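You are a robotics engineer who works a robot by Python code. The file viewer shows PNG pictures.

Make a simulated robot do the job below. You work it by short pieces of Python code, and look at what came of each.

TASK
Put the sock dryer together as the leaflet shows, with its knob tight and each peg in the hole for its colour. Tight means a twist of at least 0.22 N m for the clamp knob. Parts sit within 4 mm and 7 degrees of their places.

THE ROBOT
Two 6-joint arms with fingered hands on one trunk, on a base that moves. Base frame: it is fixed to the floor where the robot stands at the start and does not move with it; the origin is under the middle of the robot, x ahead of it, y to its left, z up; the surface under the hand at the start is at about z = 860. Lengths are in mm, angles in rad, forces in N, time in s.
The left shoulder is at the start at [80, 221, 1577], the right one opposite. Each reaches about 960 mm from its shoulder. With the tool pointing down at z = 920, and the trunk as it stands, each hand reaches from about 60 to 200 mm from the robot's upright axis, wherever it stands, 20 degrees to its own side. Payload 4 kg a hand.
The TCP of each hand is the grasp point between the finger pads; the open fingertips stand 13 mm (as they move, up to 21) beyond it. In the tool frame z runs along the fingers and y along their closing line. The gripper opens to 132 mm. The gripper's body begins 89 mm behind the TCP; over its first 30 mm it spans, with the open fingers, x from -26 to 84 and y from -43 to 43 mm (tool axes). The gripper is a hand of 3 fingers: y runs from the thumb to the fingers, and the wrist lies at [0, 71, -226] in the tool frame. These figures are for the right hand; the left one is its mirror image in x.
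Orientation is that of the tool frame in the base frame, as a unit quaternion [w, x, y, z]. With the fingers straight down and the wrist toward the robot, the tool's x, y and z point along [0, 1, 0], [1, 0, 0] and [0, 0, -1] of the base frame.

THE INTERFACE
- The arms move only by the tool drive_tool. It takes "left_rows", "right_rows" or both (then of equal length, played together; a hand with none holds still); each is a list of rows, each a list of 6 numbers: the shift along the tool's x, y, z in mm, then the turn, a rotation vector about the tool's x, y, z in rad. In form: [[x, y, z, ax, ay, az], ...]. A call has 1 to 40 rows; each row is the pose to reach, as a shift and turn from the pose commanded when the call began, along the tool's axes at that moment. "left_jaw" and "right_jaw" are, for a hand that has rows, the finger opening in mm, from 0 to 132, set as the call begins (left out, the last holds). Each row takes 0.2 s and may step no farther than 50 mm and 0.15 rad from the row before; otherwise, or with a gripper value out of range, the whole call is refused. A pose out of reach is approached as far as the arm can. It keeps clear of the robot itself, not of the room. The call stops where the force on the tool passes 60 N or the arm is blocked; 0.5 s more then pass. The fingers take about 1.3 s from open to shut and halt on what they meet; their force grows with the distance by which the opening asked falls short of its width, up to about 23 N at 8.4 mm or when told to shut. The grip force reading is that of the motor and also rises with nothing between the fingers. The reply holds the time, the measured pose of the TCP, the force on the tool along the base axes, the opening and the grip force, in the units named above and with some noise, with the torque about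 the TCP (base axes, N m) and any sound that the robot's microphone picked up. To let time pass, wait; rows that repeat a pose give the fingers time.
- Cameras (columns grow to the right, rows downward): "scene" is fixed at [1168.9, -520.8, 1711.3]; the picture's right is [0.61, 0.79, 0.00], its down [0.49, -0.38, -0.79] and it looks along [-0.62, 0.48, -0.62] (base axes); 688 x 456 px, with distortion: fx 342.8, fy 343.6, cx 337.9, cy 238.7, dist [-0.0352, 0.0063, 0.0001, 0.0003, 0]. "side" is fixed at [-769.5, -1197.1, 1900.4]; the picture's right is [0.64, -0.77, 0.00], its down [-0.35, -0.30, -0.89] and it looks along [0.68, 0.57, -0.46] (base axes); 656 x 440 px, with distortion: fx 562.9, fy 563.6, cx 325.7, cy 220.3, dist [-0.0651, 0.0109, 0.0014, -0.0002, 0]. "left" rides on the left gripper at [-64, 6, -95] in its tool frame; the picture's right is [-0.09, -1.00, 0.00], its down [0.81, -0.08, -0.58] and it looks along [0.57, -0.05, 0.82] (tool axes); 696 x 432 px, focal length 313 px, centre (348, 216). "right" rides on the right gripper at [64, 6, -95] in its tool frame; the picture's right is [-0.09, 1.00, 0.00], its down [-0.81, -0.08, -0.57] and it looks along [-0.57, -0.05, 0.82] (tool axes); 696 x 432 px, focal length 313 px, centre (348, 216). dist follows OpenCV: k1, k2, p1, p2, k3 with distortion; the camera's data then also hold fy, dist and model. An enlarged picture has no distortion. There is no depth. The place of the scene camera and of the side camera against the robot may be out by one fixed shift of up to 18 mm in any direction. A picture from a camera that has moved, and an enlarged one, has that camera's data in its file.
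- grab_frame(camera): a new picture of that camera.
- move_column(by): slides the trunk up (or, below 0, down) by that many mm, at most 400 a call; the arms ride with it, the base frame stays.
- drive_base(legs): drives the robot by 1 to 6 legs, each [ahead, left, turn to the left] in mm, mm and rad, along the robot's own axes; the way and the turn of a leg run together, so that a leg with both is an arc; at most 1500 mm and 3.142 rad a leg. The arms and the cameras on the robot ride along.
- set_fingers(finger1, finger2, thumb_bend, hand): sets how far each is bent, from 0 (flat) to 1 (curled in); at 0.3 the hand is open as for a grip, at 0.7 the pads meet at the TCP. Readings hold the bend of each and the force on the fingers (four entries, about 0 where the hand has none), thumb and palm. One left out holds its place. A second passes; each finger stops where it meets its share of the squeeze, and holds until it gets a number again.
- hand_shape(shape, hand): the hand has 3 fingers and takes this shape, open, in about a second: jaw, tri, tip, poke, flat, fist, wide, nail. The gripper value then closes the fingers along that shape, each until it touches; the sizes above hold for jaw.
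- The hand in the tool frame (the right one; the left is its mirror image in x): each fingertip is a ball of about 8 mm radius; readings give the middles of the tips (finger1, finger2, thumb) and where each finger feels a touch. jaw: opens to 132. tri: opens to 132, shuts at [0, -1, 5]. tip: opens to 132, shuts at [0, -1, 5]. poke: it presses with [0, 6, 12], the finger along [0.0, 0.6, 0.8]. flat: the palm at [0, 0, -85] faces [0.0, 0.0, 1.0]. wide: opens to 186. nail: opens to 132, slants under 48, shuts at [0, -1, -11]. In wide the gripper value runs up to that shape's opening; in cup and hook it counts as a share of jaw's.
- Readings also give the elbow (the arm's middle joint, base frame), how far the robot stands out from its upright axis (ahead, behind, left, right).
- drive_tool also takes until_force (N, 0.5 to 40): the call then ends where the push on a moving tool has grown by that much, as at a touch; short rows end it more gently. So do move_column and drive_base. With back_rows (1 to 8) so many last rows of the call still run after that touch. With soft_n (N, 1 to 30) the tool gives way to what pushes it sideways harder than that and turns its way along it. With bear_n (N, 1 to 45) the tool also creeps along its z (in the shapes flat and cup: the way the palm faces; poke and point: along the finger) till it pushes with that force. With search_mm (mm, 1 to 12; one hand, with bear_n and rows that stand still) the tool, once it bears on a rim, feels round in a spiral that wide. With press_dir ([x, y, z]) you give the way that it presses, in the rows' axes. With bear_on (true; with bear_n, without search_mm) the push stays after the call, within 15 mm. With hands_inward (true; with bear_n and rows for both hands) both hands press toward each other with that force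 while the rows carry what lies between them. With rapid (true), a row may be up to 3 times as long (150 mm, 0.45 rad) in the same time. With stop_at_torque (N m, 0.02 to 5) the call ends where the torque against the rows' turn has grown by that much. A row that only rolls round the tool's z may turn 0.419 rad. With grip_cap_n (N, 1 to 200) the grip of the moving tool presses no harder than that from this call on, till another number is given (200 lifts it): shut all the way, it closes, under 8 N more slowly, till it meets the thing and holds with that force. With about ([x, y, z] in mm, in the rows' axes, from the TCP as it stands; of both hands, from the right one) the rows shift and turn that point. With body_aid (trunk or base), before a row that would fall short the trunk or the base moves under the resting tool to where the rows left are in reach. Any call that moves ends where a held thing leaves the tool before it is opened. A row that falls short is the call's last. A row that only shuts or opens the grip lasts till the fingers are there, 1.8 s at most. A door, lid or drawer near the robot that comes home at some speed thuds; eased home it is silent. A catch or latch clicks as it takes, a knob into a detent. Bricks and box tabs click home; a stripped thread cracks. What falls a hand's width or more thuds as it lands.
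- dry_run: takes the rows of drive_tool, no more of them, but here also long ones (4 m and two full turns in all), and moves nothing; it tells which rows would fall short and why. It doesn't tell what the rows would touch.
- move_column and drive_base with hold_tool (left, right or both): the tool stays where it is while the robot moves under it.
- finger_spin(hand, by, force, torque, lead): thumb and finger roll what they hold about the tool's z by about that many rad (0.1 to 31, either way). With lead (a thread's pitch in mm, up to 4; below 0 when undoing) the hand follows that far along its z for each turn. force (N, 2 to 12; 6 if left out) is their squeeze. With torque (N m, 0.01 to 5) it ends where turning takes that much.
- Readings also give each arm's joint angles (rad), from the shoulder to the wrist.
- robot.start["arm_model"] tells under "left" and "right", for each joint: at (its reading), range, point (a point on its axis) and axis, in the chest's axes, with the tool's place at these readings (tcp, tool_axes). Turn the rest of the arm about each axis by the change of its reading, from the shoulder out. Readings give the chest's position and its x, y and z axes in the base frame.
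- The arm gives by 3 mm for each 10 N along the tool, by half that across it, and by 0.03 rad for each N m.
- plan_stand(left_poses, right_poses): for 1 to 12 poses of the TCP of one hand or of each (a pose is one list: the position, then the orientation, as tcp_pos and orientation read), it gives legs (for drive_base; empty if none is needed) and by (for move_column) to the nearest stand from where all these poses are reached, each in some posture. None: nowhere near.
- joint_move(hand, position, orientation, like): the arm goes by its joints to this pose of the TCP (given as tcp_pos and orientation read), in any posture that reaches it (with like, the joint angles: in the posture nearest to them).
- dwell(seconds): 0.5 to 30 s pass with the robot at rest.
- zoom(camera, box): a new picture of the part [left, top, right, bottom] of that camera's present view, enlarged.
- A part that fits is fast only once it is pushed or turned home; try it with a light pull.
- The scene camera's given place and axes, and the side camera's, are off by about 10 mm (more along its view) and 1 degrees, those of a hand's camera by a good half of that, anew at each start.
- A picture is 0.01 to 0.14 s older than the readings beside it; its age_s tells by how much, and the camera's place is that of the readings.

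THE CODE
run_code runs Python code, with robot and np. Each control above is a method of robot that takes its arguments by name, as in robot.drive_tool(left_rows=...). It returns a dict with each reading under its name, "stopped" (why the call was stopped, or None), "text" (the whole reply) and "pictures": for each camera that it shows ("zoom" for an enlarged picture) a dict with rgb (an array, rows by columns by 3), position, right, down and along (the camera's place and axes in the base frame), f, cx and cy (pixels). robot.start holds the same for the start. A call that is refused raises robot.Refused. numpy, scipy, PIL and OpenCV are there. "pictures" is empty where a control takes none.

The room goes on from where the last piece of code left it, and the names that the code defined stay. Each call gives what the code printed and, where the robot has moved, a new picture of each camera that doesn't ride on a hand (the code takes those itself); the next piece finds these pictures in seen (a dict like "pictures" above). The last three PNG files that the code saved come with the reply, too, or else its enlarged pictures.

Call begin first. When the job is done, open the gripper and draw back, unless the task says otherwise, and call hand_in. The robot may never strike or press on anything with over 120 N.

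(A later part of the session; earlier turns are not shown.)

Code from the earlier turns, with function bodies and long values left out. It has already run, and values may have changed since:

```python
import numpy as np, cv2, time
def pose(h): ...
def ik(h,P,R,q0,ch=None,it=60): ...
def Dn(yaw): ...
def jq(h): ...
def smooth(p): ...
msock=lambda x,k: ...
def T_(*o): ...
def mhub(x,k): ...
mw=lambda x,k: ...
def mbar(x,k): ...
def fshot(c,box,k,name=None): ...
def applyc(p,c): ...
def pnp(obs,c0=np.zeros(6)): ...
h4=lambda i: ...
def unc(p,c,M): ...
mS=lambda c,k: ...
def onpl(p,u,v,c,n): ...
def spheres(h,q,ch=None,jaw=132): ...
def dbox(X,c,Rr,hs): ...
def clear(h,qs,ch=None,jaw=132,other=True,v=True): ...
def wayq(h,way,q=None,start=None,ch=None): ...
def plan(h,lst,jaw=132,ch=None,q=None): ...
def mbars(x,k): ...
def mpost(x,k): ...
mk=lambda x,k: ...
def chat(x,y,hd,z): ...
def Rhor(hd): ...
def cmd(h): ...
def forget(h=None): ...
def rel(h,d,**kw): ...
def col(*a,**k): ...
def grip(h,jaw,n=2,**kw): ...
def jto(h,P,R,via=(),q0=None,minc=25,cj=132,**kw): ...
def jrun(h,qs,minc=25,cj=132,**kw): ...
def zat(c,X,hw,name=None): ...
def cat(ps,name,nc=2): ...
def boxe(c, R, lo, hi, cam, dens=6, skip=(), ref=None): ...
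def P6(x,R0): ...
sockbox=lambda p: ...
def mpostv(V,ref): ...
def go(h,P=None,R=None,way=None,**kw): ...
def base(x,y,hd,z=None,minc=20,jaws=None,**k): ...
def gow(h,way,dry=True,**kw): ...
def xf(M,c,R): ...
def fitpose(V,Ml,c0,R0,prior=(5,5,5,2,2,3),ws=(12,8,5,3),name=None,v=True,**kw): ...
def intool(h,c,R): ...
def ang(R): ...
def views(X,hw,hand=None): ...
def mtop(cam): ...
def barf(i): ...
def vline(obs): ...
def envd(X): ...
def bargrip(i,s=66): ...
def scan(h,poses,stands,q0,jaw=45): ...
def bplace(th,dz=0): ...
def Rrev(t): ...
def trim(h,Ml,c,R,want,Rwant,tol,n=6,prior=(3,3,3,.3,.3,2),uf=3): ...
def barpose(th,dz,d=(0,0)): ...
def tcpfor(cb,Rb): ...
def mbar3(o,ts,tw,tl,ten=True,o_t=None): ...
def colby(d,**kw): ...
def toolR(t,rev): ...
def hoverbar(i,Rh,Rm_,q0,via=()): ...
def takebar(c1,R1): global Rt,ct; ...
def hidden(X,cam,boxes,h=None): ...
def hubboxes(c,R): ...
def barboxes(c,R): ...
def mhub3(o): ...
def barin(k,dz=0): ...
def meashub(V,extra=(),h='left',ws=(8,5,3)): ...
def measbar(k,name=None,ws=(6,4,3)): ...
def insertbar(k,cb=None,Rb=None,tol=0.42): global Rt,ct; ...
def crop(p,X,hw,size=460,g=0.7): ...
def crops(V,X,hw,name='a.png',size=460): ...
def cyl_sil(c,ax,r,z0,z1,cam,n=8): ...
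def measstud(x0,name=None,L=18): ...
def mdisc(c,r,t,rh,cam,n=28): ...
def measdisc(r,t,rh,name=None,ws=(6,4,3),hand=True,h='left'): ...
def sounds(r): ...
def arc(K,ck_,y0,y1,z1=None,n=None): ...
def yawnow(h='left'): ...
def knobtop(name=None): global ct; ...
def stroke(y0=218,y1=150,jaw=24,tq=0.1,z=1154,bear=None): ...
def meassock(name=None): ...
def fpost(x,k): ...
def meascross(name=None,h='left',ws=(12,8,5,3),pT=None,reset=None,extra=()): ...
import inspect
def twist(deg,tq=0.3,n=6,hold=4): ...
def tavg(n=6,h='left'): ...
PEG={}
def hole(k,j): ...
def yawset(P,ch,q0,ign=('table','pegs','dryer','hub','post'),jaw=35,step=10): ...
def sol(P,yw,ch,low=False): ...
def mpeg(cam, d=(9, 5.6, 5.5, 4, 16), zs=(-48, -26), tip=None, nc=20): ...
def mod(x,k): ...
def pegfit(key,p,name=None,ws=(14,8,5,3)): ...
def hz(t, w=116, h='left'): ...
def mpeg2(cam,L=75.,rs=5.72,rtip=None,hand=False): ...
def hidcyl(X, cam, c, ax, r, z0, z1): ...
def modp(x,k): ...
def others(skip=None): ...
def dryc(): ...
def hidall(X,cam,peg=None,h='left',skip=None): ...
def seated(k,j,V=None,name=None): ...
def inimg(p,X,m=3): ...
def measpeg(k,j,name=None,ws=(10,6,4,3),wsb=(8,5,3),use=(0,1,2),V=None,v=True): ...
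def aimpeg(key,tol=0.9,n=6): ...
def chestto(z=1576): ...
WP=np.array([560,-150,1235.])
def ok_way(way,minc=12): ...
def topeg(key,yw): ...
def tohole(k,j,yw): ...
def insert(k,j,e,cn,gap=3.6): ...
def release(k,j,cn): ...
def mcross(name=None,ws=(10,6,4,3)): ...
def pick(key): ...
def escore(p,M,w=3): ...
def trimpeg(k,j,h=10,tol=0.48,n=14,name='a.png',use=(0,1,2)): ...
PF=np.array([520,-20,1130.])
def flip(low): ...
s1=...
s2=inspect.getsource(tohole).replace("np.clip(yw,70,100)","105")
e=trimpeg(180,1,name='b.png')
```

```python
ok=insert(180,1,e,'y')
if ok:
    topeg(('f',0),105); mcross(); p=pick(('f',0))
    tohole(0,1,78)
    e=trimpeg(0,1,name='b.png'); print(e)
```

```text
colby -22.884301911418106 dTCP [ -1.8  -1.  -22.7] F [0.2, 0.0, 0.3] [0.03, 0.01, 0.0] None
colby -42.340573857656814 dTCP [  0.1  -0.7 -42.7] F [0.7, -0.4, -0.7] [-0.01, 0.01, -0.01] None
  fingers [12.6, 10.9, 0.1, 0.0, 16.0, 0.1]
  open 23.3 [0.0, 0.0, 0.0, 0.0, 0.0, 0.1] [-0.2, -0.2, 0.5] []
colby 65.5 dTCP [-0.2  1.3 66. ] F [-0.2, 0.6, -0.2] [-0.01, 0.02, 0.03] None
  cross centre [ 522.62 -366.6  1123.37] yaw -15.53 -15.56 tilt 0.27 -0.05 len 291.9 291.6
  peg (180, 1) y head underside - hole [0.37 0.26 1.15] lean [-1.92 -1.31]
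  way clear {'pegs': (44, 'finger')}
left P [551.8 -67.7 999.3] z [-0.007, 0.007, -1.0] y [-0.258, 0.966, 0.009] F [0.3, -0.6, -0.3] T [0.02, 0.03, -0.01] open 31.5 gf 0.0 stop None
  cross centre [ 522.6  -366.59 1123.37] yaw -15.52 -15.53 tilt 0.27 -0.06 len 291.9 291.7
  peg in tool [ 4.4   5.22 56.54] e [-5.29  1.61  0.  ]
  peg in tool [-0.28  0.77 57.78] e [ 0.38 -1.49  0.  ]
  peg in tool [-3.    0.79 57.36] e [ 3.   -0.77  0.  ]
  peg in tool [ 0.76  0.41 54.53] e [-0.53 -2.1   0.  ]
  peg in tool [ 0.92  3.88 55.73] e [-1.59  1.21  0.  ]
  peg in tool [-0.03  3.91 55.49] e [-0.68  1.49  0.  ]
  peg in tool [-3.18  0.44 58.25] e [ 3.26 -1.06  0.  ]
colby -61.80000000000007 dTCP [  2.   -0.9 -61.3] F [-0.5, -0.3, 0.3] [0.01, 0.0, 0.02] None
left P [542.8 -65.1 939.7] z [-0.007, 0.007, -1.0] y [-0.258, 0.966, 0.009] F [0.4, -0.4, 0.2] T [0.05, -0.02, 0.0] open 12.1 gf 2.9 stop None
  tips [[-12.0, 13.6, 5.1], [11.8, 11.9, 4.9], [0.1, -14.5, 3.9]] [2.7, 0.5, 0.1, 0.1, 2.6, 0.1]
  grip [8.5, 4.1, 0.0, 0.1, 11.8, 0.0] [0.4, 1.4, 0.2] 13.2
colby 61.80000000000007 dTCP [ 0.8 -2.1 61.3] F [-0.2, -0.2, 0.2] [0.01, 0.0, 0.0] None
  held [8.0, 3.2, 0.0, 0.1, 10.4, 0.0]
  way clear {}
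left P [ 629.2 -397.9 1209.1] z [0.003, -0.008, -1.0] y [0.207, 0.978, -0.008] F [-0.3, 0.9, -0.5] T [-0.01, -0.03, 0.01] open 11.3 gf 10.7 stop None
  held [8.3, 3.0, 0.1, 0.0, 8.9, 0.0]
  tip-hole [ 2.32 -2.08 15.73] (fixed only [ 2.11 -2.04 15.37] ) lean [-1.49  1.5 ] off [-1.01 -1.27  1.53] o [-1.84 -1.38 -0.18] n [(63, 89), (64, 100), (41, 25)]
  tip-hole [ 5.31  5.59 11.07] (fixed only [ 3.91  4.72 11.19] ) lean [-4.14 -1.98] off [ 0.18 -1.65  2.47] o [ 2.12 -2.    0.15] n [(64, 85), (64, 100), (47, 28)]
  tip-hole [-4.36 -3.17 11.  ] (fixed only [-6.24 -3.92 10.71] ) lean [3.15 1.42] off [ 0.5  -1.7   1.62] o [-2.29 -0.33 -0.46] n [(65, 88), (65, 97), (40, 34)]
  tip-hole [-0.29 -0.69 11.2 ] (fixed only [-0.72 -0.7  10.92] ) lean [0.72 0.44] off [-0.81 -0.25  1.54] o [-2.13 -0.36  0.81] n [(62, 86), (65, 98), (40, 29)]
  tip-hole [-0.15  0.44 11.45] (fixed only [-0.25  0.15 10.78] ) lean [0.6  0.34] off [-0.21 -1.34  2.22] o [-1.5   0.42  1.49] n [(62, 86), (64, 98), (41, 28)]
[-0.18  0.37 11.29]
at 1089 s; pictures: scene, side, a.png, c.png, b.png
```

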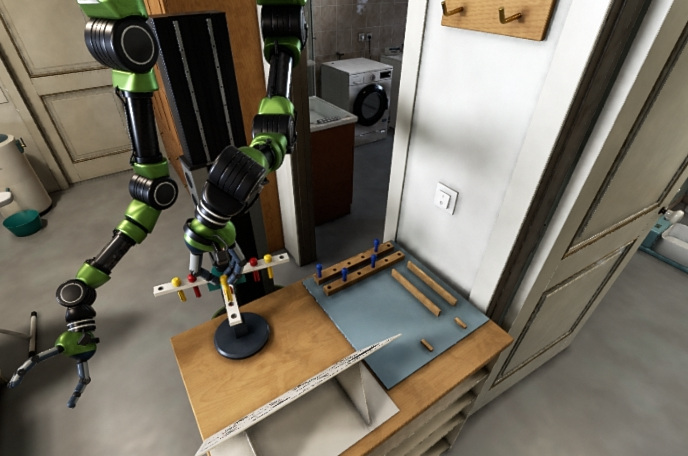

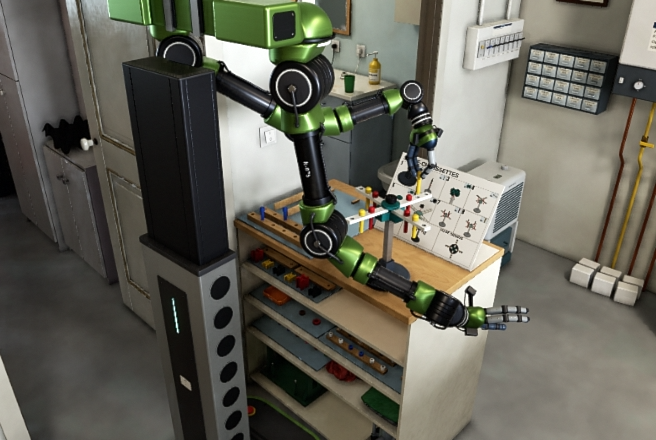

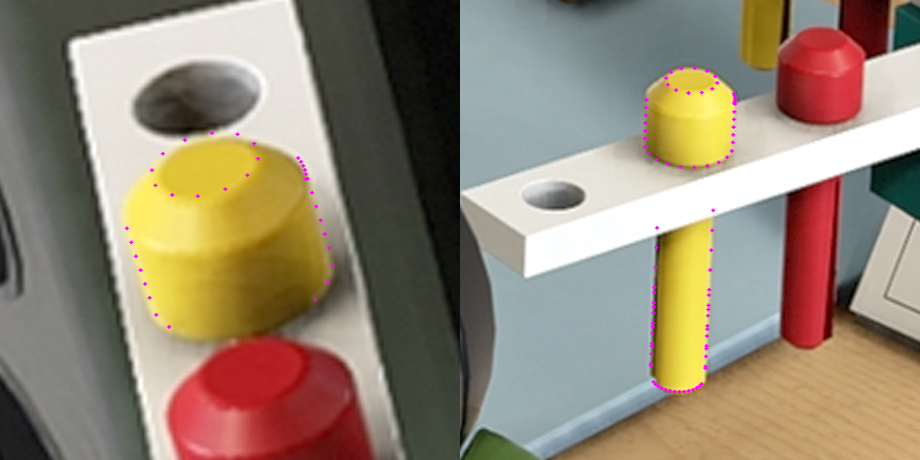

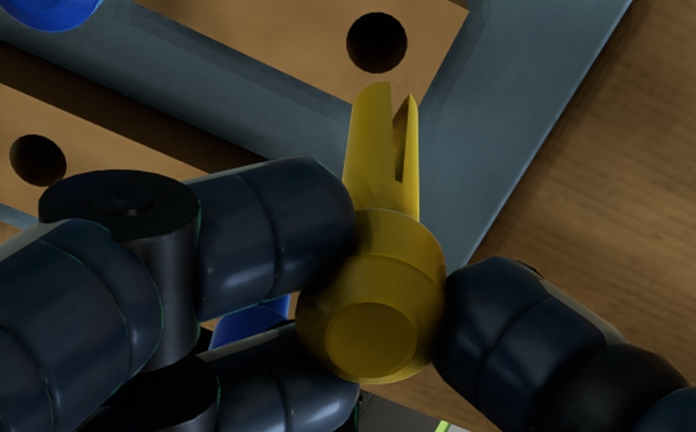

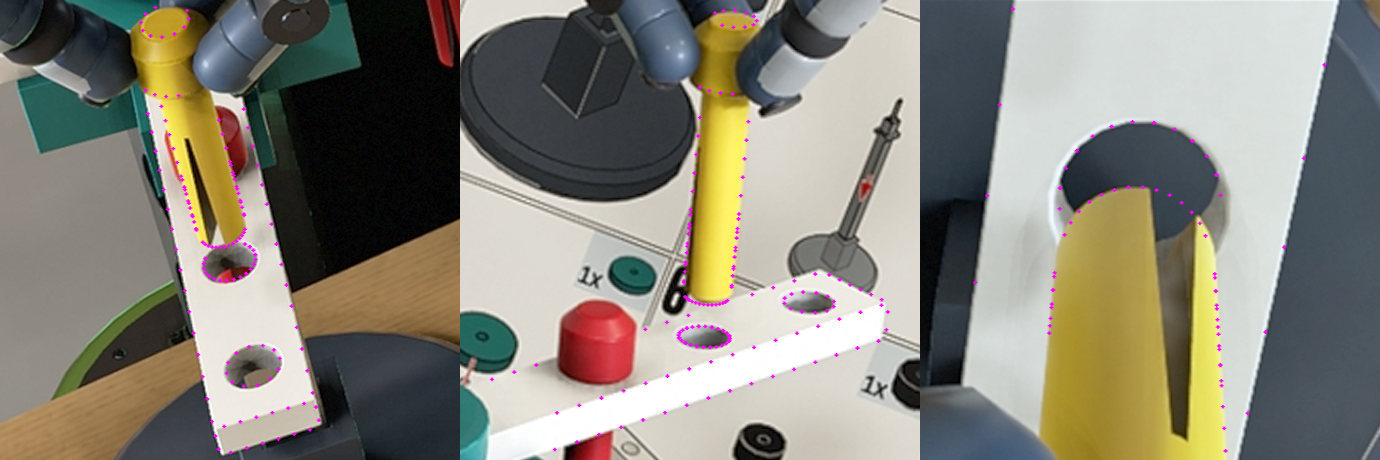

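```python
ok=insert(0,1,e,'y')
def aimpeg(key,tol=1.0,n=12):
    for it in range(n+1):
        p=hz([0,2,70],87); c,R=pegfit(key,p,'c.png',ws=(24,14,8,4)); P,Rm=pose('left')
        cam=p['position']; c=cam+(c-cam)*(PEG[key][1][2]-cam[2])/(c[2]-cam[2])
        t=Rm.T@(c-P); e=Rm@np.array([t[0]+0.3,t[1]-2.3,0]); e[2]=0
        print('  peg in tool',t,'e',e)
        if np.abs(e).max()<tol+0.05*it or it==n: break
        go('left',cmd('left')[0]+e*(0.75 if np.abs(e).max()>2.5 else 0.45),cmd('left')[1],v=False,hold=1,touch=True)
    return t
if ok:
    topeg(('f',1),105); mcross(); p=pick(('f',1))
    tohole(0,0,78)
    e=trimpeg(0,0,name='b.png'); print(e)
```

```text
colby -23.286019474241186 dTCP [  0.3   0.5 -23.7] F [0.2, -0.6, 0.5] [0.03, 0.0, 0.0] None
colby -42.340573857656814 dTCP [ -0.7   0.8 -41.5] F [0.0, -0.2, -1.2] [-0.01, -0.02, 0.01] None
  fingers [8.0, 2.8, 0.1, 0.0, 8.5, 0.1]
  open 24.9 [0.0, 0.0, 0.1, 0.0, 0.1, 0.0] [-0.1, 0.5, 0.1] []
colby 64.5 dTCP [ 0.4 -1.9 63.8] F [0.3, 0.3, 0.2] [-0.05, 0.01, 0.0] None
  cross centre [ 523.7  -365.77 1122.77] yaw -15.94 -15.40 tilt 0.73 -0.06 len 288.8 291.5
  peg (0, 1) y head underside - hole [0.38 0.35 0.41] lean [0.55 0.53]
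  way clear {'pegs': (44, 'finger')}
left P [549.4  -6.5 997.8] z [-0.004, -0.001, -1.0] y [-0.262, 0.965, 0.001] F [0.8, -0.5, 0.4] T [0.02, -0.01, -0.02] open 33.5 gf 0.3 stop None
  cross centre [ 522.75 -366.42 1123.36] yaw -15.25 -15.40 tilt 0.26 -0.06 len 291.7 291.5
  peg in tool [-0.92  2.32 55.  ] e [0.6  0.18 0.  ]
colby -58.5 dTCP [  0.4   0.6 -59.4] F [-0.3, 0.1, 0.3] [-0.02, -0.02, 0.02] None
left P [549.8  -5.9 938.2] z [-0.004, -0.001, -1.0] y [-0.262, 0.965, 0.001] F [-0.3, 0.1, 0.5] T [0.02, 0.0, -0.01] open 14.2 gf 5.3 stop None
  tips [[-12.0, 14.9, 4.4], [11.7, 12.1, 3.9], [0.2, -15.2, 2.6]] [2.0, 0.6, 0.1, 0.0, 1.9, 0.0]
  grip [7.2, 3.7, 0.0, 0.1, 10.2, 0.1] [0.0, 0.2, 0.4] 12.7
colby 58.5 dTCP [-0.7 -1.  59.5] F [-0.2, 0.2, -0.1] [0.01, -0.01, -0.02] None
  held [7.2, 3.7, 0.0, 0.0, 10.4, 0.0]
  way clear {}
left P [ 663.4 -406.9 1204.8] z [-0.001, -0.006, -1.0] y [0.213, 0.977, -0.006] F [-0.5, 0.3, 0.3] T [0.03, 0.01, 0.0] open 12.9 gf 13.2 stop None
  held [9.0, 3.7, 0.0, 0.0, 10.5, 0.0]
  tip-hole [ 0.85 -1.35 13.63] (fixed only [ 0.94 -1.44 12.63] ) lean [-0.15  0.47] off [ 0.04 -1.49  3.73] o [-2.44 -0.67 -0.74] n [(63, 63), (63, 84), (40, 34)]
  tip-hole [ 0.33 -0.13 11.7 ] (fixed only [ 0.39 -0.38 11.51] ) lean [0.06 0.71] off [ 0.26 -1.27  3.35] o [-1.85 -0.28  0.99] n [(63, 64), (62, 83), (39, 37)]
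[ 0.34 -0.2  11.66]
at 1123 s; pictures: scene, side, a.png, c.png, b.png
```

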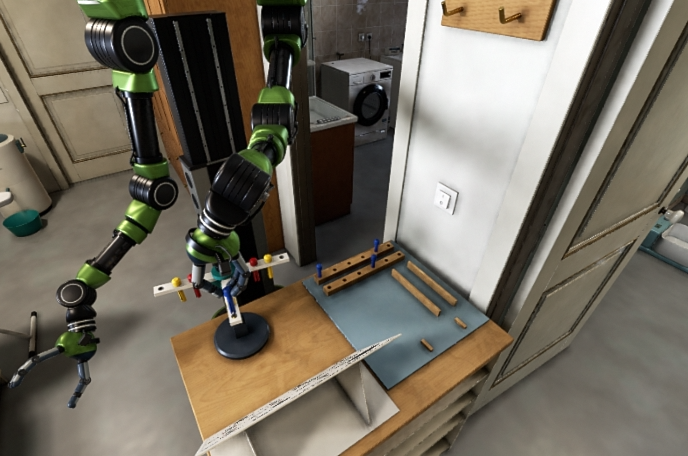

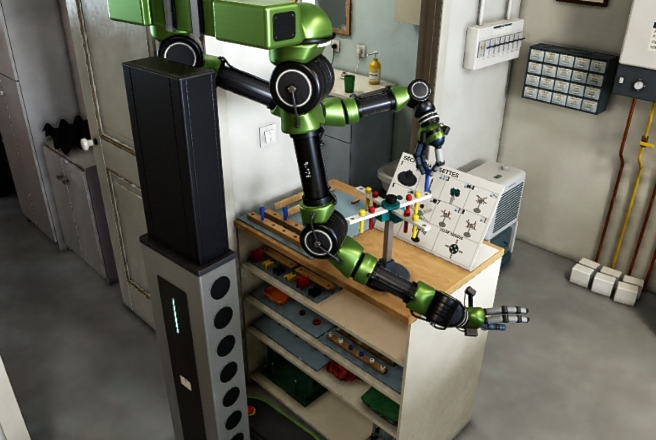

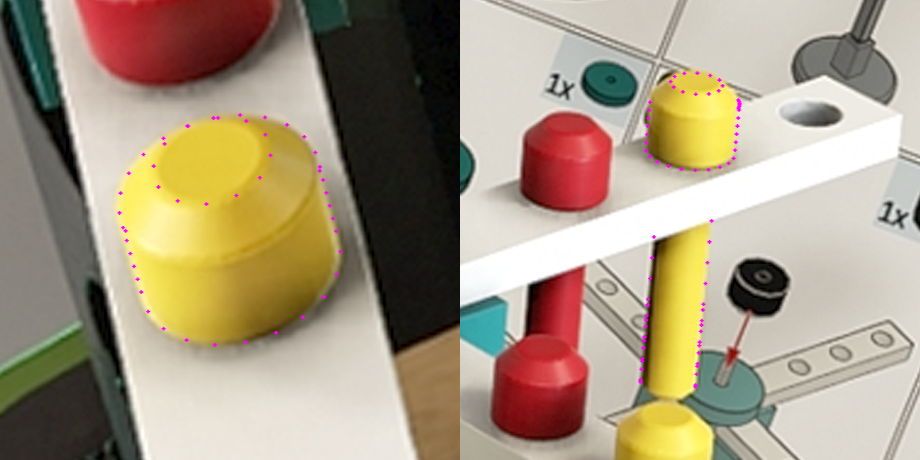

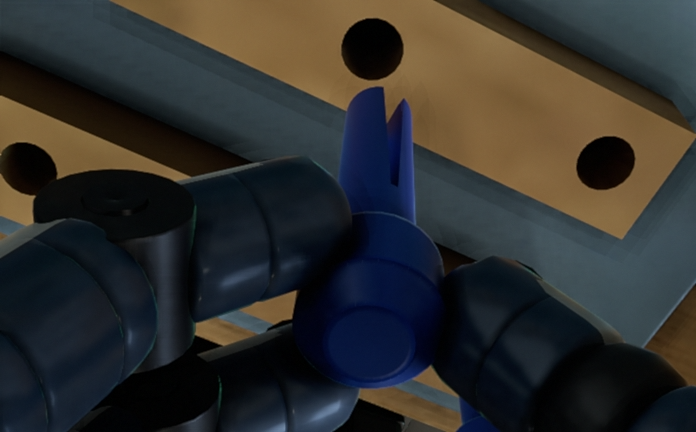

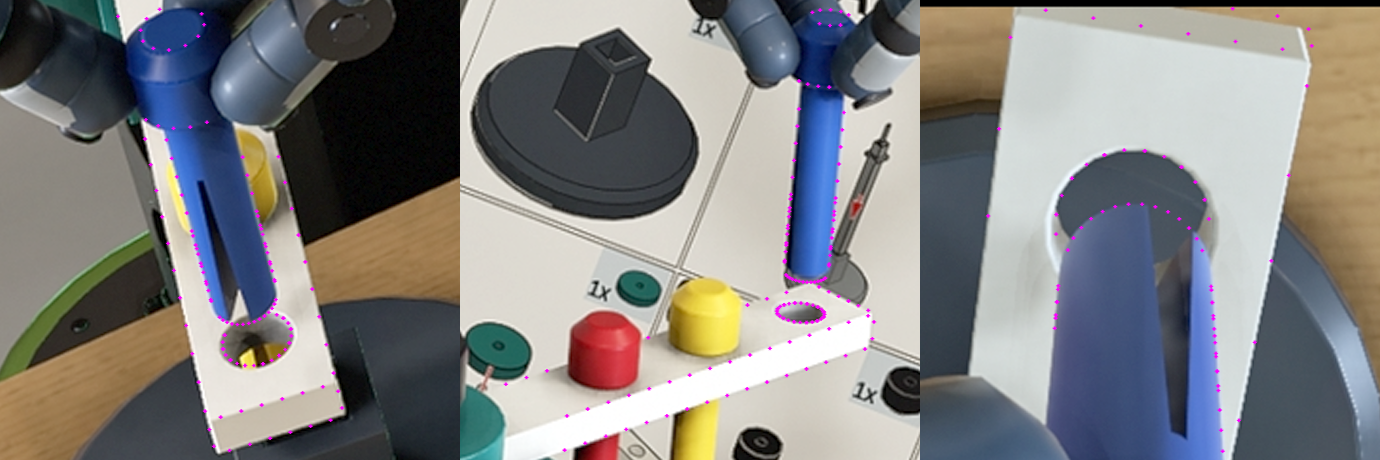

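```python
ok=insert(0,0,e,'b',gap=4.5)
if ok:
    topeg(('n',0),105); mcross(); p=pick(('n',0))
    tohole(180,0,85)
    e=trimpeg(180,0,name='b.png'); print(e)
```

```text
colby -23.657312600016212 dTCP [ -0.8  -0.4 -23.9] F [0.0, 1.2, 0.2] [0.02, 0.01, 0.0] None
colby -41.440573857656815 dTCP [  1.    1.4 -41. ] F [0.0, -0.1, -0.8] [0.01, -0.01, 0.01] None
  fingers [8.5, 3.9, 0.0, 0.0, 10.0, 0.0]
  open 25.1 [0.1, 0.0, 0.1, 0.0, 0.0, 0.0] [-0.5, 0.4, 0.7] []
colby 63.799999999999955 dTCP [ 0.  -1.3 63.1] F [0.1, -0.6, 0.1] [0.01, 0.02, -0.01] None
  cross centre [ 521.93 -366.84 1123.83] yaw -14.74 -15.41 tilt -0.19 -0.06 len 295.1 291.4
  peg (0, 0) b head underside - hole [-0.12  0.13  0.79] lean [0.4  0.03]
  way clear {'pegs': (44, 'finger')}
left P [484.5 -61.3 996.6] z [0.003, 0.004, -1.0] y [-0.264, 0.965, 0.003] F [-0.2, 0.2, -0.6] T [0.0, 0.01, 0.02] open 33.4 gf 0.0 stop None
  cross centre [ 522.91 -366.49 1123.34] yaw -15.19 -15.40 tilt 0.19 -0.07 len 291.6 291.4
  peg in tool [ 0.51  2.16 53.81] e [-0.74 -0.35  0.  ]
colby -57.30000000000007 dTCP [ -0.3  -1.1 -57.1] F [-0.6, 0.1, -0.5] [0.0, 0.03, -0.06] None
left P [484.2 -62.4 939.4] z [0.003, 0.004, -1.0] y [-0.264, 0.965, 0.003] F [0.5, 0.2, 0.9] T [-0.01, 0.04, 0.0] open 12.5 gf 3.0 stop None
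  tips [[-11.9, 14.8, 5.6], [12.1, 11.5, 4.1], [0.2, -14.7, 4.7]] [2.2, 0.6, 0.1, 0.0, 2.1, 0.0]
  grip [7.7, 4.2, 0.0, 0.0, 11.4, 0.0] [0.2, 0.7, -0.5] 13.5
colby 57.30000000000007 dTCP [ 0.6 -0.3 56.3] F [0.2, -0.4, 0.3] [0.01, 0.03, 0.04] None
  held [7.8, 3.7, 0.0, 0.0, 10.8, 0.0]
  way clear {}
left P [ 382.5 -330.7 1204. ] z [-0.004, 0.002, -1.0] y [0.092, 0.996, 0.002] F [-0.5, 0.1, 0.3] T [-0.01, 0.02, -0.01] open 11.6 gf 10.2 stop None
  held [9.0, 2.8, 0.1, 0.0, 8.7, 0.1]
  tip-hole [-0.82 -2.11 10.31] (fixed only [-1.2  -2.04  9.85] ) lean [2.71 1.39] off [ 1.81 -0.57  0.04] o [-3.45  0.8  -3.78] n [(65, 58), (63, 92), (32, 30)]
  tip-hole [-0.64 -0.96 10.98] (fixed only [-1.01 -1.15 10.65] ) lean [0.6  0.24] off [ 1.24 -0.94  1.18] o [-1.99 -0.5  -2.81] n [(66, 59), (63, 92), (32, 27)]
  tip-hole [ 0.19 -0.29 11.14] (fixed only [-0.04 -0.75 10.83] ) lean [0.44 0.33] off [ 1.32 -1.35  0.69] o [-1.78 -0.52 -1.74] n [(66, 58), (63, 92), (32, 29)]
[ 0.14 -0.41 11.06]
at 1156 s; pictures: scene, side, a.png, c.png, b.png
```

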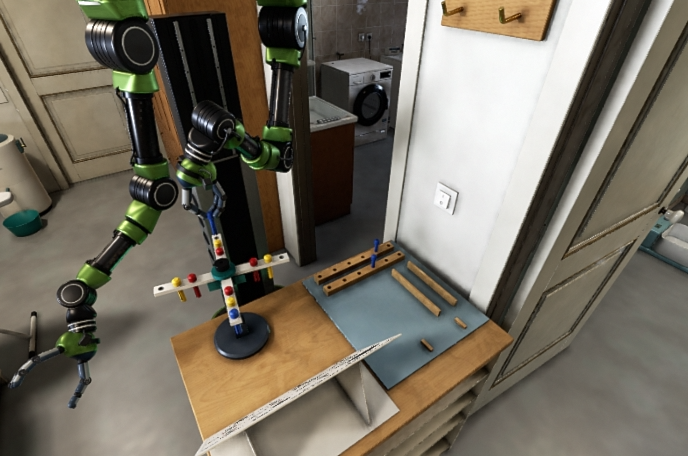

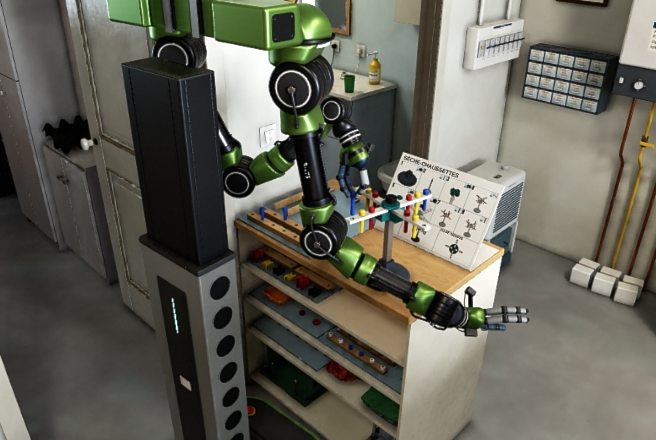

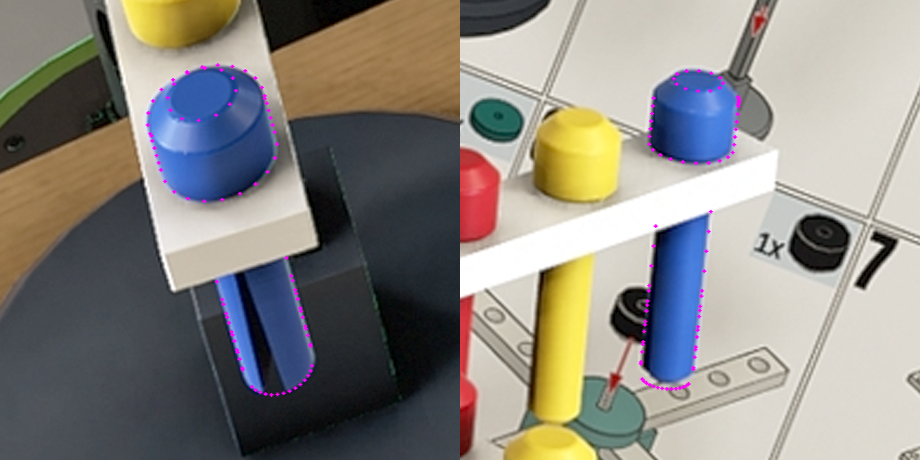

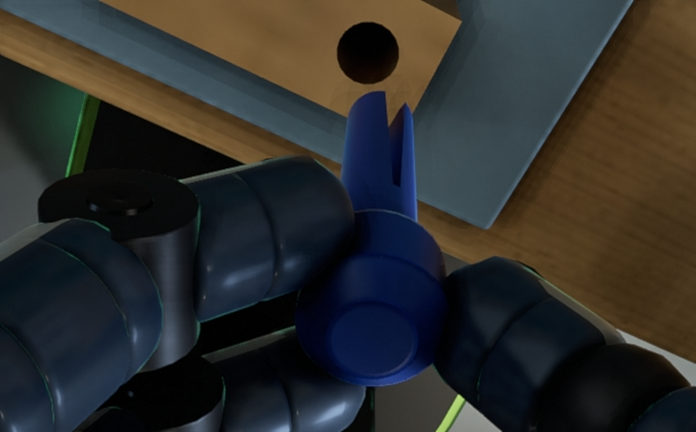

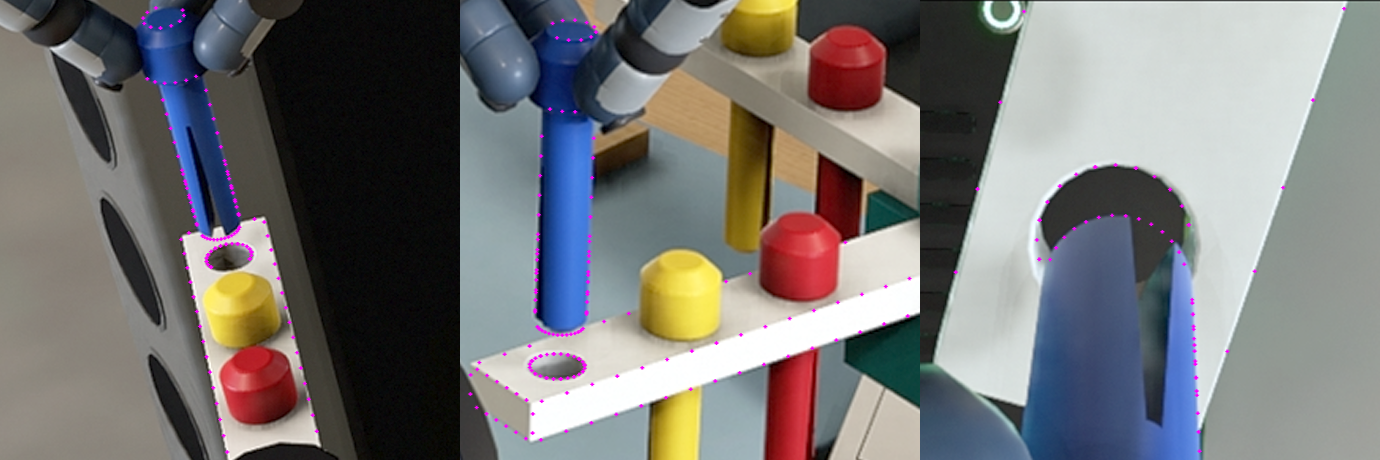

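```python
ok=insert(180,0,e,'b')
if ok:
    P,Rm=pose('left'); y0=yawnow()%360
    PF2=np.array([520,20,1110.])
    way=[(np.r_[P[:2],1225],Dn(y0)),(WP-[0,0,10],Dn(105)),(PF2,Dn(105))]
    ok_way(way); go('left',way=way,jaw=32)
    b=sol(PF2,200,None,False); print(jq('left'),b)
    jto('left',PF2,Dn(200),q0=b[0],minc=40,cj=35); print(jq('left'))
    topeg(('f',3),215); mcross('b.png')
```

```text
colby -23.061114913201777 dTCP [  1.   -0.2 -22.4] F [-0.4, -0.1, -0.1] [-0.03, 0.03, 0.04] None
colby -42.340573857656814 dTCP [ -0.4  -0.6 -41.6] F [0.0, 0.2, -0.3] [0.01, -0.01, 0.04] None
  fingers [9.1, 2.2, 0.1, 0.1, 8.7, 0.0]
  open 25.4 [0.0, 0.0, 0.0, 0.0, 0.1, 0.0] [-0.4, 0.0, 0.5] []
colby 66.90000000000009 dTCP [-0.6  1.6 65. ] F [-0.1, 0.2, 0.3] [-0.01, 0.0, 0.0] None
  cross centre [ 522.74 -366.45 1123.42] yaw -15.22 -15.44 tilt 0.21 -0.04 len 291.9 291.2
  peg (180, 0) b head underside - hole [1.34 0.37 0.88] lean [-1.92 -1.3 ]
  way clear {}
left P [ 518.9   21.6 1110.6] z [0.004, -0.003, -1.0] y [-0.264, 0.965, -0.004] F [-0.2, -0.3, -0.4] T [-0.01, 0.03, 0.03] open 33.1 gf 0.1 stop None
[ 0.04  0.02  0.    2.08  0.7  -1.82  2.09] (array([-0.26, -0.06,  0.  ,  2.17, -0.38, -1.51, -2.62]), np.float64(0.37872283421132913))
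  clear {}
left P [ 642.7  -12.7 1174. ] z [0.869, -0.213, -0.447] y [0.484, 0.182, 0.856] F [-0.5, -0.1, 0.2] T [0.05, 0.0, 0.03] open 33.1 gf 0.0 stop None
left P [ 551.3  -52.2 1124.8] z [0.198, -0.506, -0.84] y [-0.6, -0.74, 0.304] F [0.0, 0.4, 0.2] T [0.02, 0.0, -0.02] open 33.1 gf 0.2 stop None
left P [ 520.8   20.3 1110.9] z [0.0, -0.0, -1.0] y [-0.94, -0.341, 0.0] F [0.3, 0.6, -0.7] T [0.02, -0.02, 0.01] open 33.1 gf 0.1 stop None
[-0.26 -0.07  0.    2.18 -0.38 -1.5  -2.62]
  way clear {'pegs': (44, 'finger')}
left P [561.4 117.6 996.1] z [-0.0, -0.004, -1.0] y [-0.818, -0.575, 0.003] F [0.2, 1.0, 0.4] T [0.0, 0.02, 0.01] open 33.1 gf 0.0 stop None
  cross centre [ 522.74 -366.4  1123.38] yaw -15.24 -15.40 tilt 0.21 -0.07 len 291.7 291.3
at 1183 s; pictures: scene, side, a.png, b.png
```

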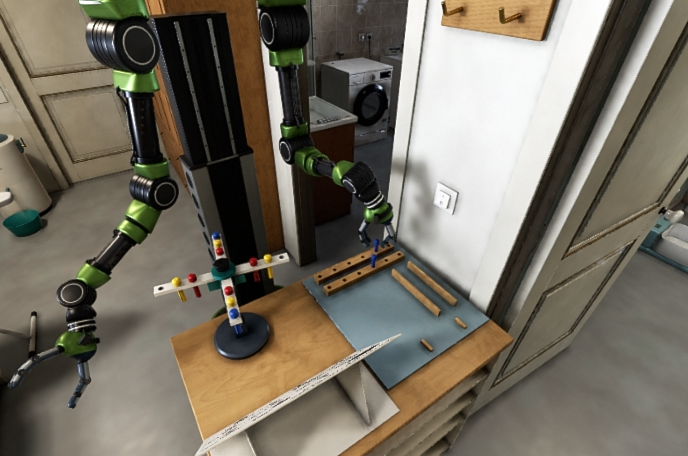

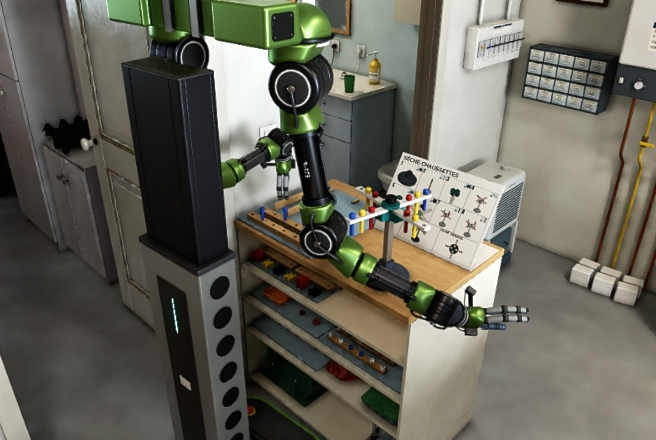

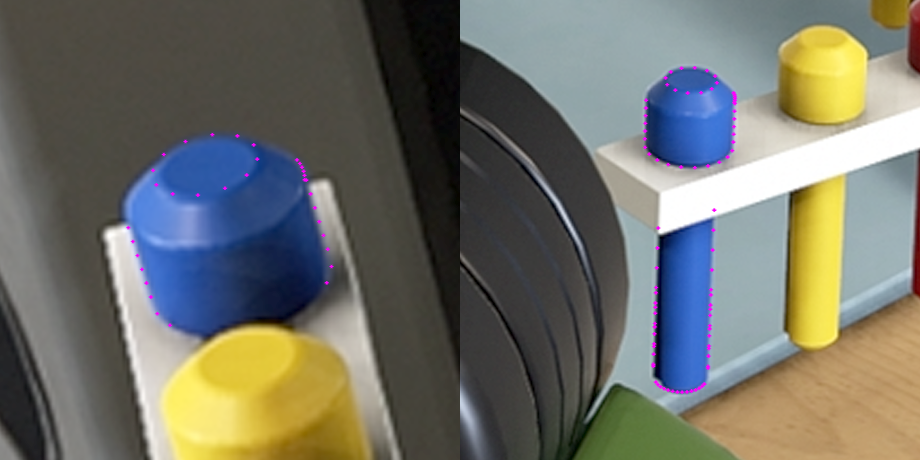

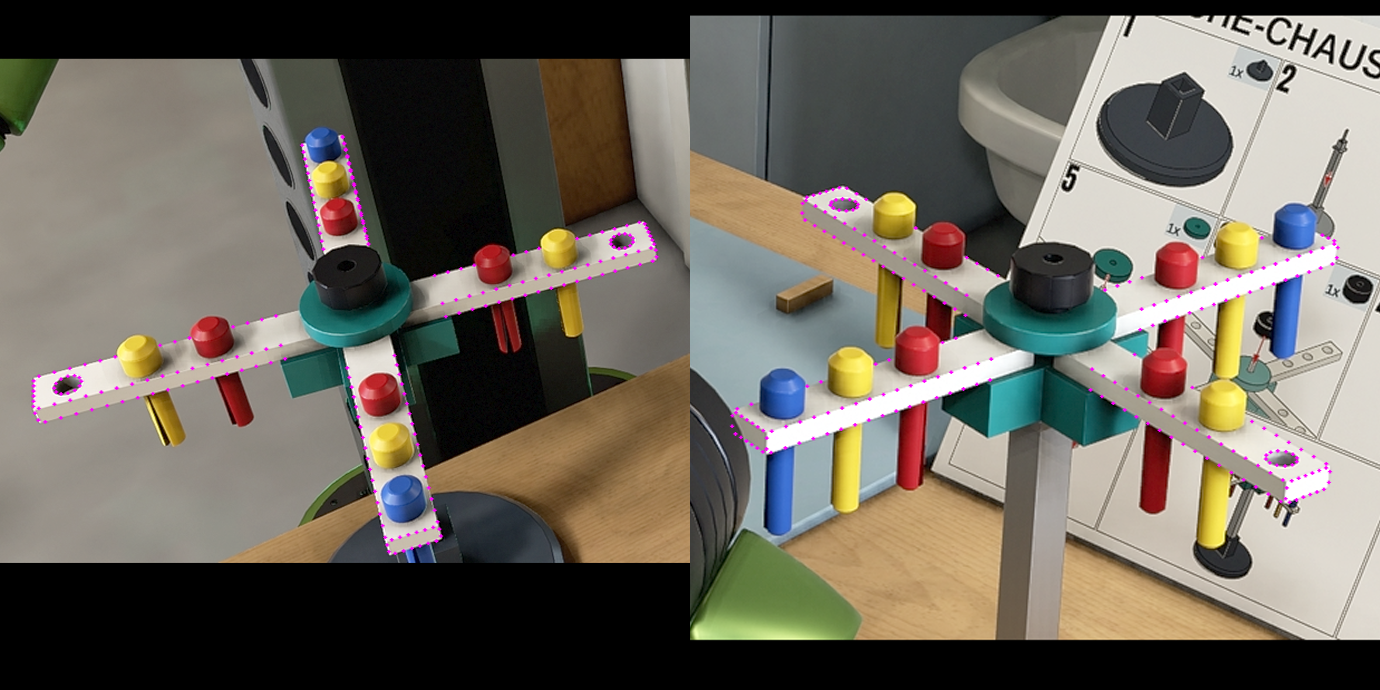

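```python
p=pick(('f',3))
tohole(270,0,170)
e=trimpeg(270,0,name='b.png'); print(e)
```

```text
peg in tool [ 0.3   1.19 53.3 ] e [1.25 0.15 0.  ]
  peg in tool [ 0.86  0.64 54.5 ] e [2.03 0.01 0.  ]
  peg in tool [ 0.38  2.37 56.8 ] e [ 0.33 -0.6   0.  ]
colby -60.30000000000007 dTCP [  2.1  -1.1 -60.8] F [0.4, 0.4, -0.3] [0.01, -0.01, -0.02] None
left P [564.  115.5 938.6] z [-0.001, -0.002, -1.0] y [-0.818, -0.575, 0.002] F [0.2, -0.3, -0.4] T [0.02, -0.01, -0.01] open 13.1 gf 4.7 stop None
  tips [[-12.1, 13.1, 4.9], [12.4, 14.4, 3.3], [0.5, -14.1, 3.1]] [2.4, 1.5, 0.0, 0.1, 3.4, 0.1]
  grip [6.3, 5.4, 0.1, 0.0, 10.9, 0.0] [-0.2, 0.7, -0.9] 12.5
colby 60.30000000000007 dTCP [-1.4 -0.5 60.2] F [0.5, 0.6, -0.3] [0.02, 0.01, 0.02] None
  held [6.1, 5.5, 0.1, 0.0, 10.4, 0.0]
  way clear {}
left P [ 491.1 -505.2 1207.4] z [0.0, 0.003, -1.0] y [-0.986, 0.169, 0.0] F [0.8, -0.6, -0.6] T [0.03, 0.01, -0.03] open 12.6 gf 13.4 stop None
  held [6.4, 5.9, 0.0, 0.0, 9.8, 0.0]
  tip-hole [ 3.56  2.85 18.12] (fixed only [ 2.55  2.74 16.49] ) lean [-0.55  0.39] off [-1.27  0.92  5.21] o [-1.1  -0.06  1.18] n [(51, 86), (52, 92), (39, 27)]
  tip-hole [ 0.74 -0.32 12.63] (fixed only [-0.06 -0.27 10.99] ) lean [-0.65  0.49] off [-1.62  0.69  4.06] o [-0.89 -0.66  2.4 ] n [(51, 81), (52, 90), (39, 28)]
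  tip-hole [-0.26 -0.11 11.7 ] (fixed only [-1.2  -0.23 10.3 ] ) lean [-0.57  0.34] off [-0.53  1.07  4.63] o [-0.69  1.11  0.31] n [(51, 85), (52, 90), (39, 32)]
  tip-hole [ 0.18 -0.25 11.52] (fixed only [-0.58 -0.25  9.68] ) lean [-0.62  0.51] off [-0.47  1.42  4.69] o [-0.56  1.18  0.37] n [(51, 80), (52, 90), (39, 32)]
[-0.01 -0.25 11.06]
at 1204 s; pictures: scene, side, c.png, b.png
```

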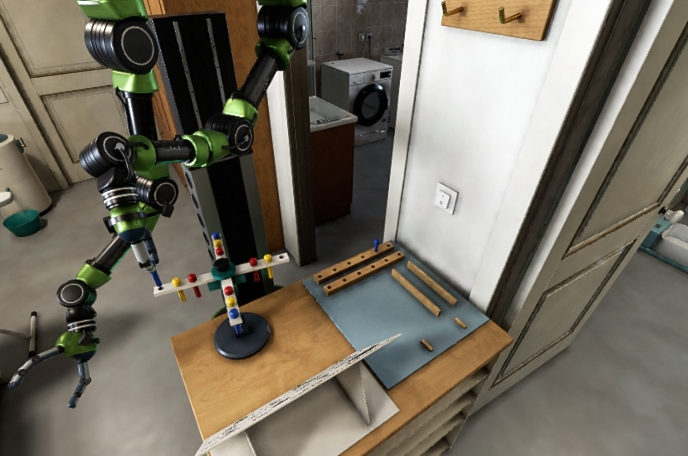

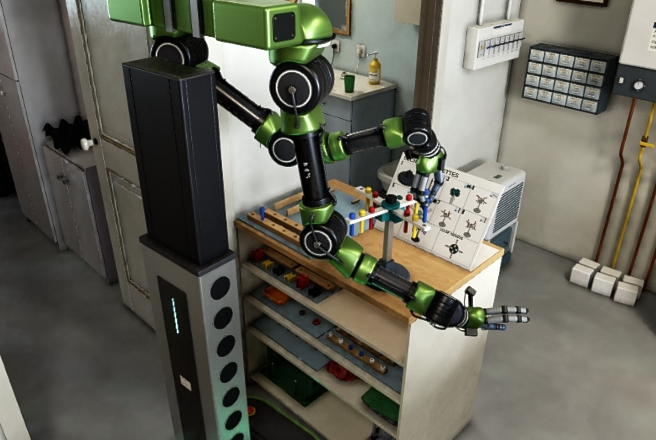

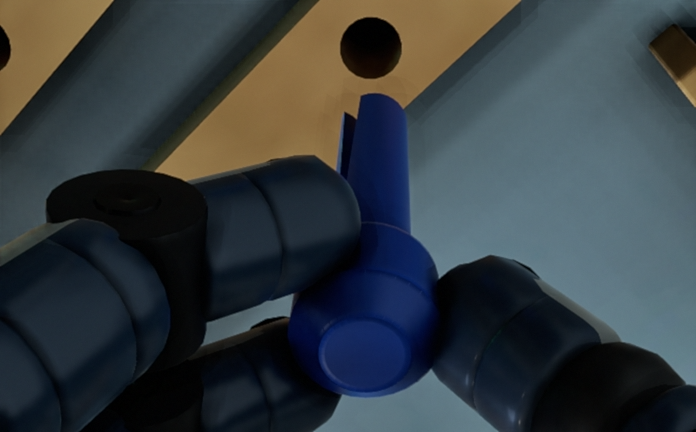

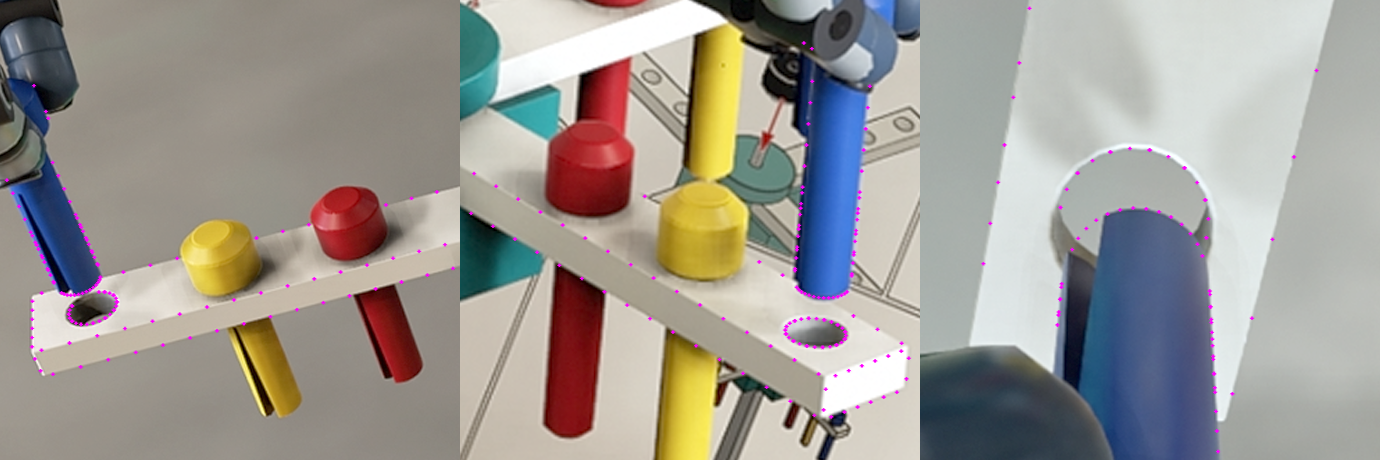

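```python
ok=insert(270,0,e,'b',gap=5)
if ok:
    topeg(('n',4),230); mcross(); p=pick(('n',4))
    tohole(90,0,168)
    e=trimpeg(90,0,name='b.png'); print(e)
```

```text
colby -23.0626763646344 dTCP [  0.    0.9 -22.4] F [-0.5, -0.2, 0.7] [0.03, -0.03, -0.01] None
colby -40.940573857656815 dTCP [  0.1   0.5 -41.7] F [1.1, -0.2, 0.0] [0.0, 0.02, -0.01] None
  fingers [6.4, 5.9, 0.0, 0.1, 9.7, 0.1]
  open 25.3 [0.0, 0.1, 0.1, 0.0, 0.0, 0.1] [0.5, -0.3, 0.0] []
colby 65.09999999999991 dTCP [-0.5 -1.5 65.7] F [0.0, -0.3, -0.3] [0.01, -0.01, 0.02] None
  cross centre [ 522.69 -366.54 1123.39] yaw -15.27 -15.41 tilt 0.19 -0.05 len 291.7 291.1
  peg (270, 0) b head underside - hole [-0.21 -0.34  1.03] lean [0.18 0.14]
  way clear {'pegs': (44, 'finger')}
left P [507.  179.8 995.4] z [-0.003, -0.003, -1.0] y [-0.646, -0.763, 0.004] F [-0.9, -1.5, -0.5] T [0.01, 0.01, 0.0] open 33.2 gf 0.0 stop None
  cross centre [ 522.67 -366.52 1123.41] yaw -15.23 -15.41 tilt 0.21 -0.05 len 291.8 291.1
  peg in tool [-1.81 -0.84 52.6 ] e [0.87 3.38 0.  ]
  peg in tool [ 0.9   5.13 52.33] e [-0.91 -2.93  0.  ]
  peg in tool [ 1.64  3.4  53.11] e [ 0.77 -2.1   0.  ]
  peg in tool [-1.43  2.65 52.61] e [-1.09  0.46  0.  ]
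colby -56.10000000000002 dTCP [ -0.2  -0.4 -56.4] F [-0.3, -0.1, 0.0] [-0.01, 0.01, 0.0] None
left P [508.9 180.9 938.8] z [-0.003, -0.003, -1.0] y [-0.646, -0.763, 0.004] F [0.0, 1.1, -0.7] T [0.02, 0.0, 0.03] open 13.4 gf 4.0 stop None
  tips [[-12.0, 14.1, 4.7], [12.3, 12.9, 4.3], [-0.4, -14.2, 3.1]] [2.1, 1.0, 0.1, 0.1, 3.3, 0.1]
  grip [6.5, 4.3, 0.0, 0.0, 10.2, 0.1] [-0.5, 1.2, -0.1] 12.6
colby 56.09999999999991 dTCP [ 0.   0.  56.8] F [0.9, -0.1, 0.0] [0.0, -0.03, 0.03] None
  held [6.9, 4.5, 0.0, 0.0, 10.7, 0.0]
  way clear {}
left P [ 564.8 -225.8 1206.1] z [0.004, -0.002, -1.0] y [-0.977, 0.211, -0.004] F [0.3, -0.3, -0.1] T [-0.02, 0.02, -0.01] open 11.1 gf 9.9 stop None
  held [5.8, 4.0, 0.0, 0.0, 8.3, 0.1]
  tip-hole [ 0.12  1.03 13.4 ] (fixed only [-0.09  1.73 12.65] ) lean [ 0.61 -0.47] off [ 0.32 -1.06  1.66] o [-0.75 -0.34  1.64] n [(56, 86), (52, 84), (36, 38)]
  tip-hole [ 0.13  1.85 10.15] (fixed only [-0.15  1.57 10.01] ) lean [ 0.61 -1.34] off [ 0.73 -0.29  2.92] o [-1.77 -0.57  1.27] n [(56, 79), (52, 81), (36, 36)]
  tip-hole [-0.54 -0.84 10.47] (fixed only [-0.91  0.78 10.28] ) lean [0.26 1.21] off [0.42 0.22 1.96] o [-1.24 -0.91 -0.17] n [(55, 79), (52, 80), (36, 39)]
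  tip-hole [-0.79  0.46 11.66] (fixed only [-0.84  0.6  11.38] ) lean [0.23 0.06] off [0.85 0.59 2.16] o [-1.74 -0.29  0.06] n [(56, 86), (52, 82), (36, 38)]
  tip-hole [ 0.12 -0.36 13.03] (fixed only [-0.4   0.89 11.98] ) lean [0.16 0.84] off [ 1.37 -0.46  3.  ] o [-1.5  -1.26 -0.62] n [(56, 84), (52, 82), (36, 38)]
  tip-hole [-0.01 -0.41 13.2 ] (fixed only [-0.31  0.93 12.3 ] ) lean [0.07 1.07] off [ 1.3  -0.22  2.97] o [-1.4  -1.31 -0.84] n [(55, 86), (52, 84), (36, 37)]
  tip-hole [-0.11 -0.33 13.26] (fixed only [-0.39  0.88 12.22] ) lean [0.08 0.91] off [ 1.33 -0.31  3.02] o [-1.38 -1.18 -0.61] n [(55, 86), (52, 84), (36, 37)]
[-0.18 -0.03 13.  ]
at 1243 s; pictures: scene, side, a.png, c.png, b.png
```

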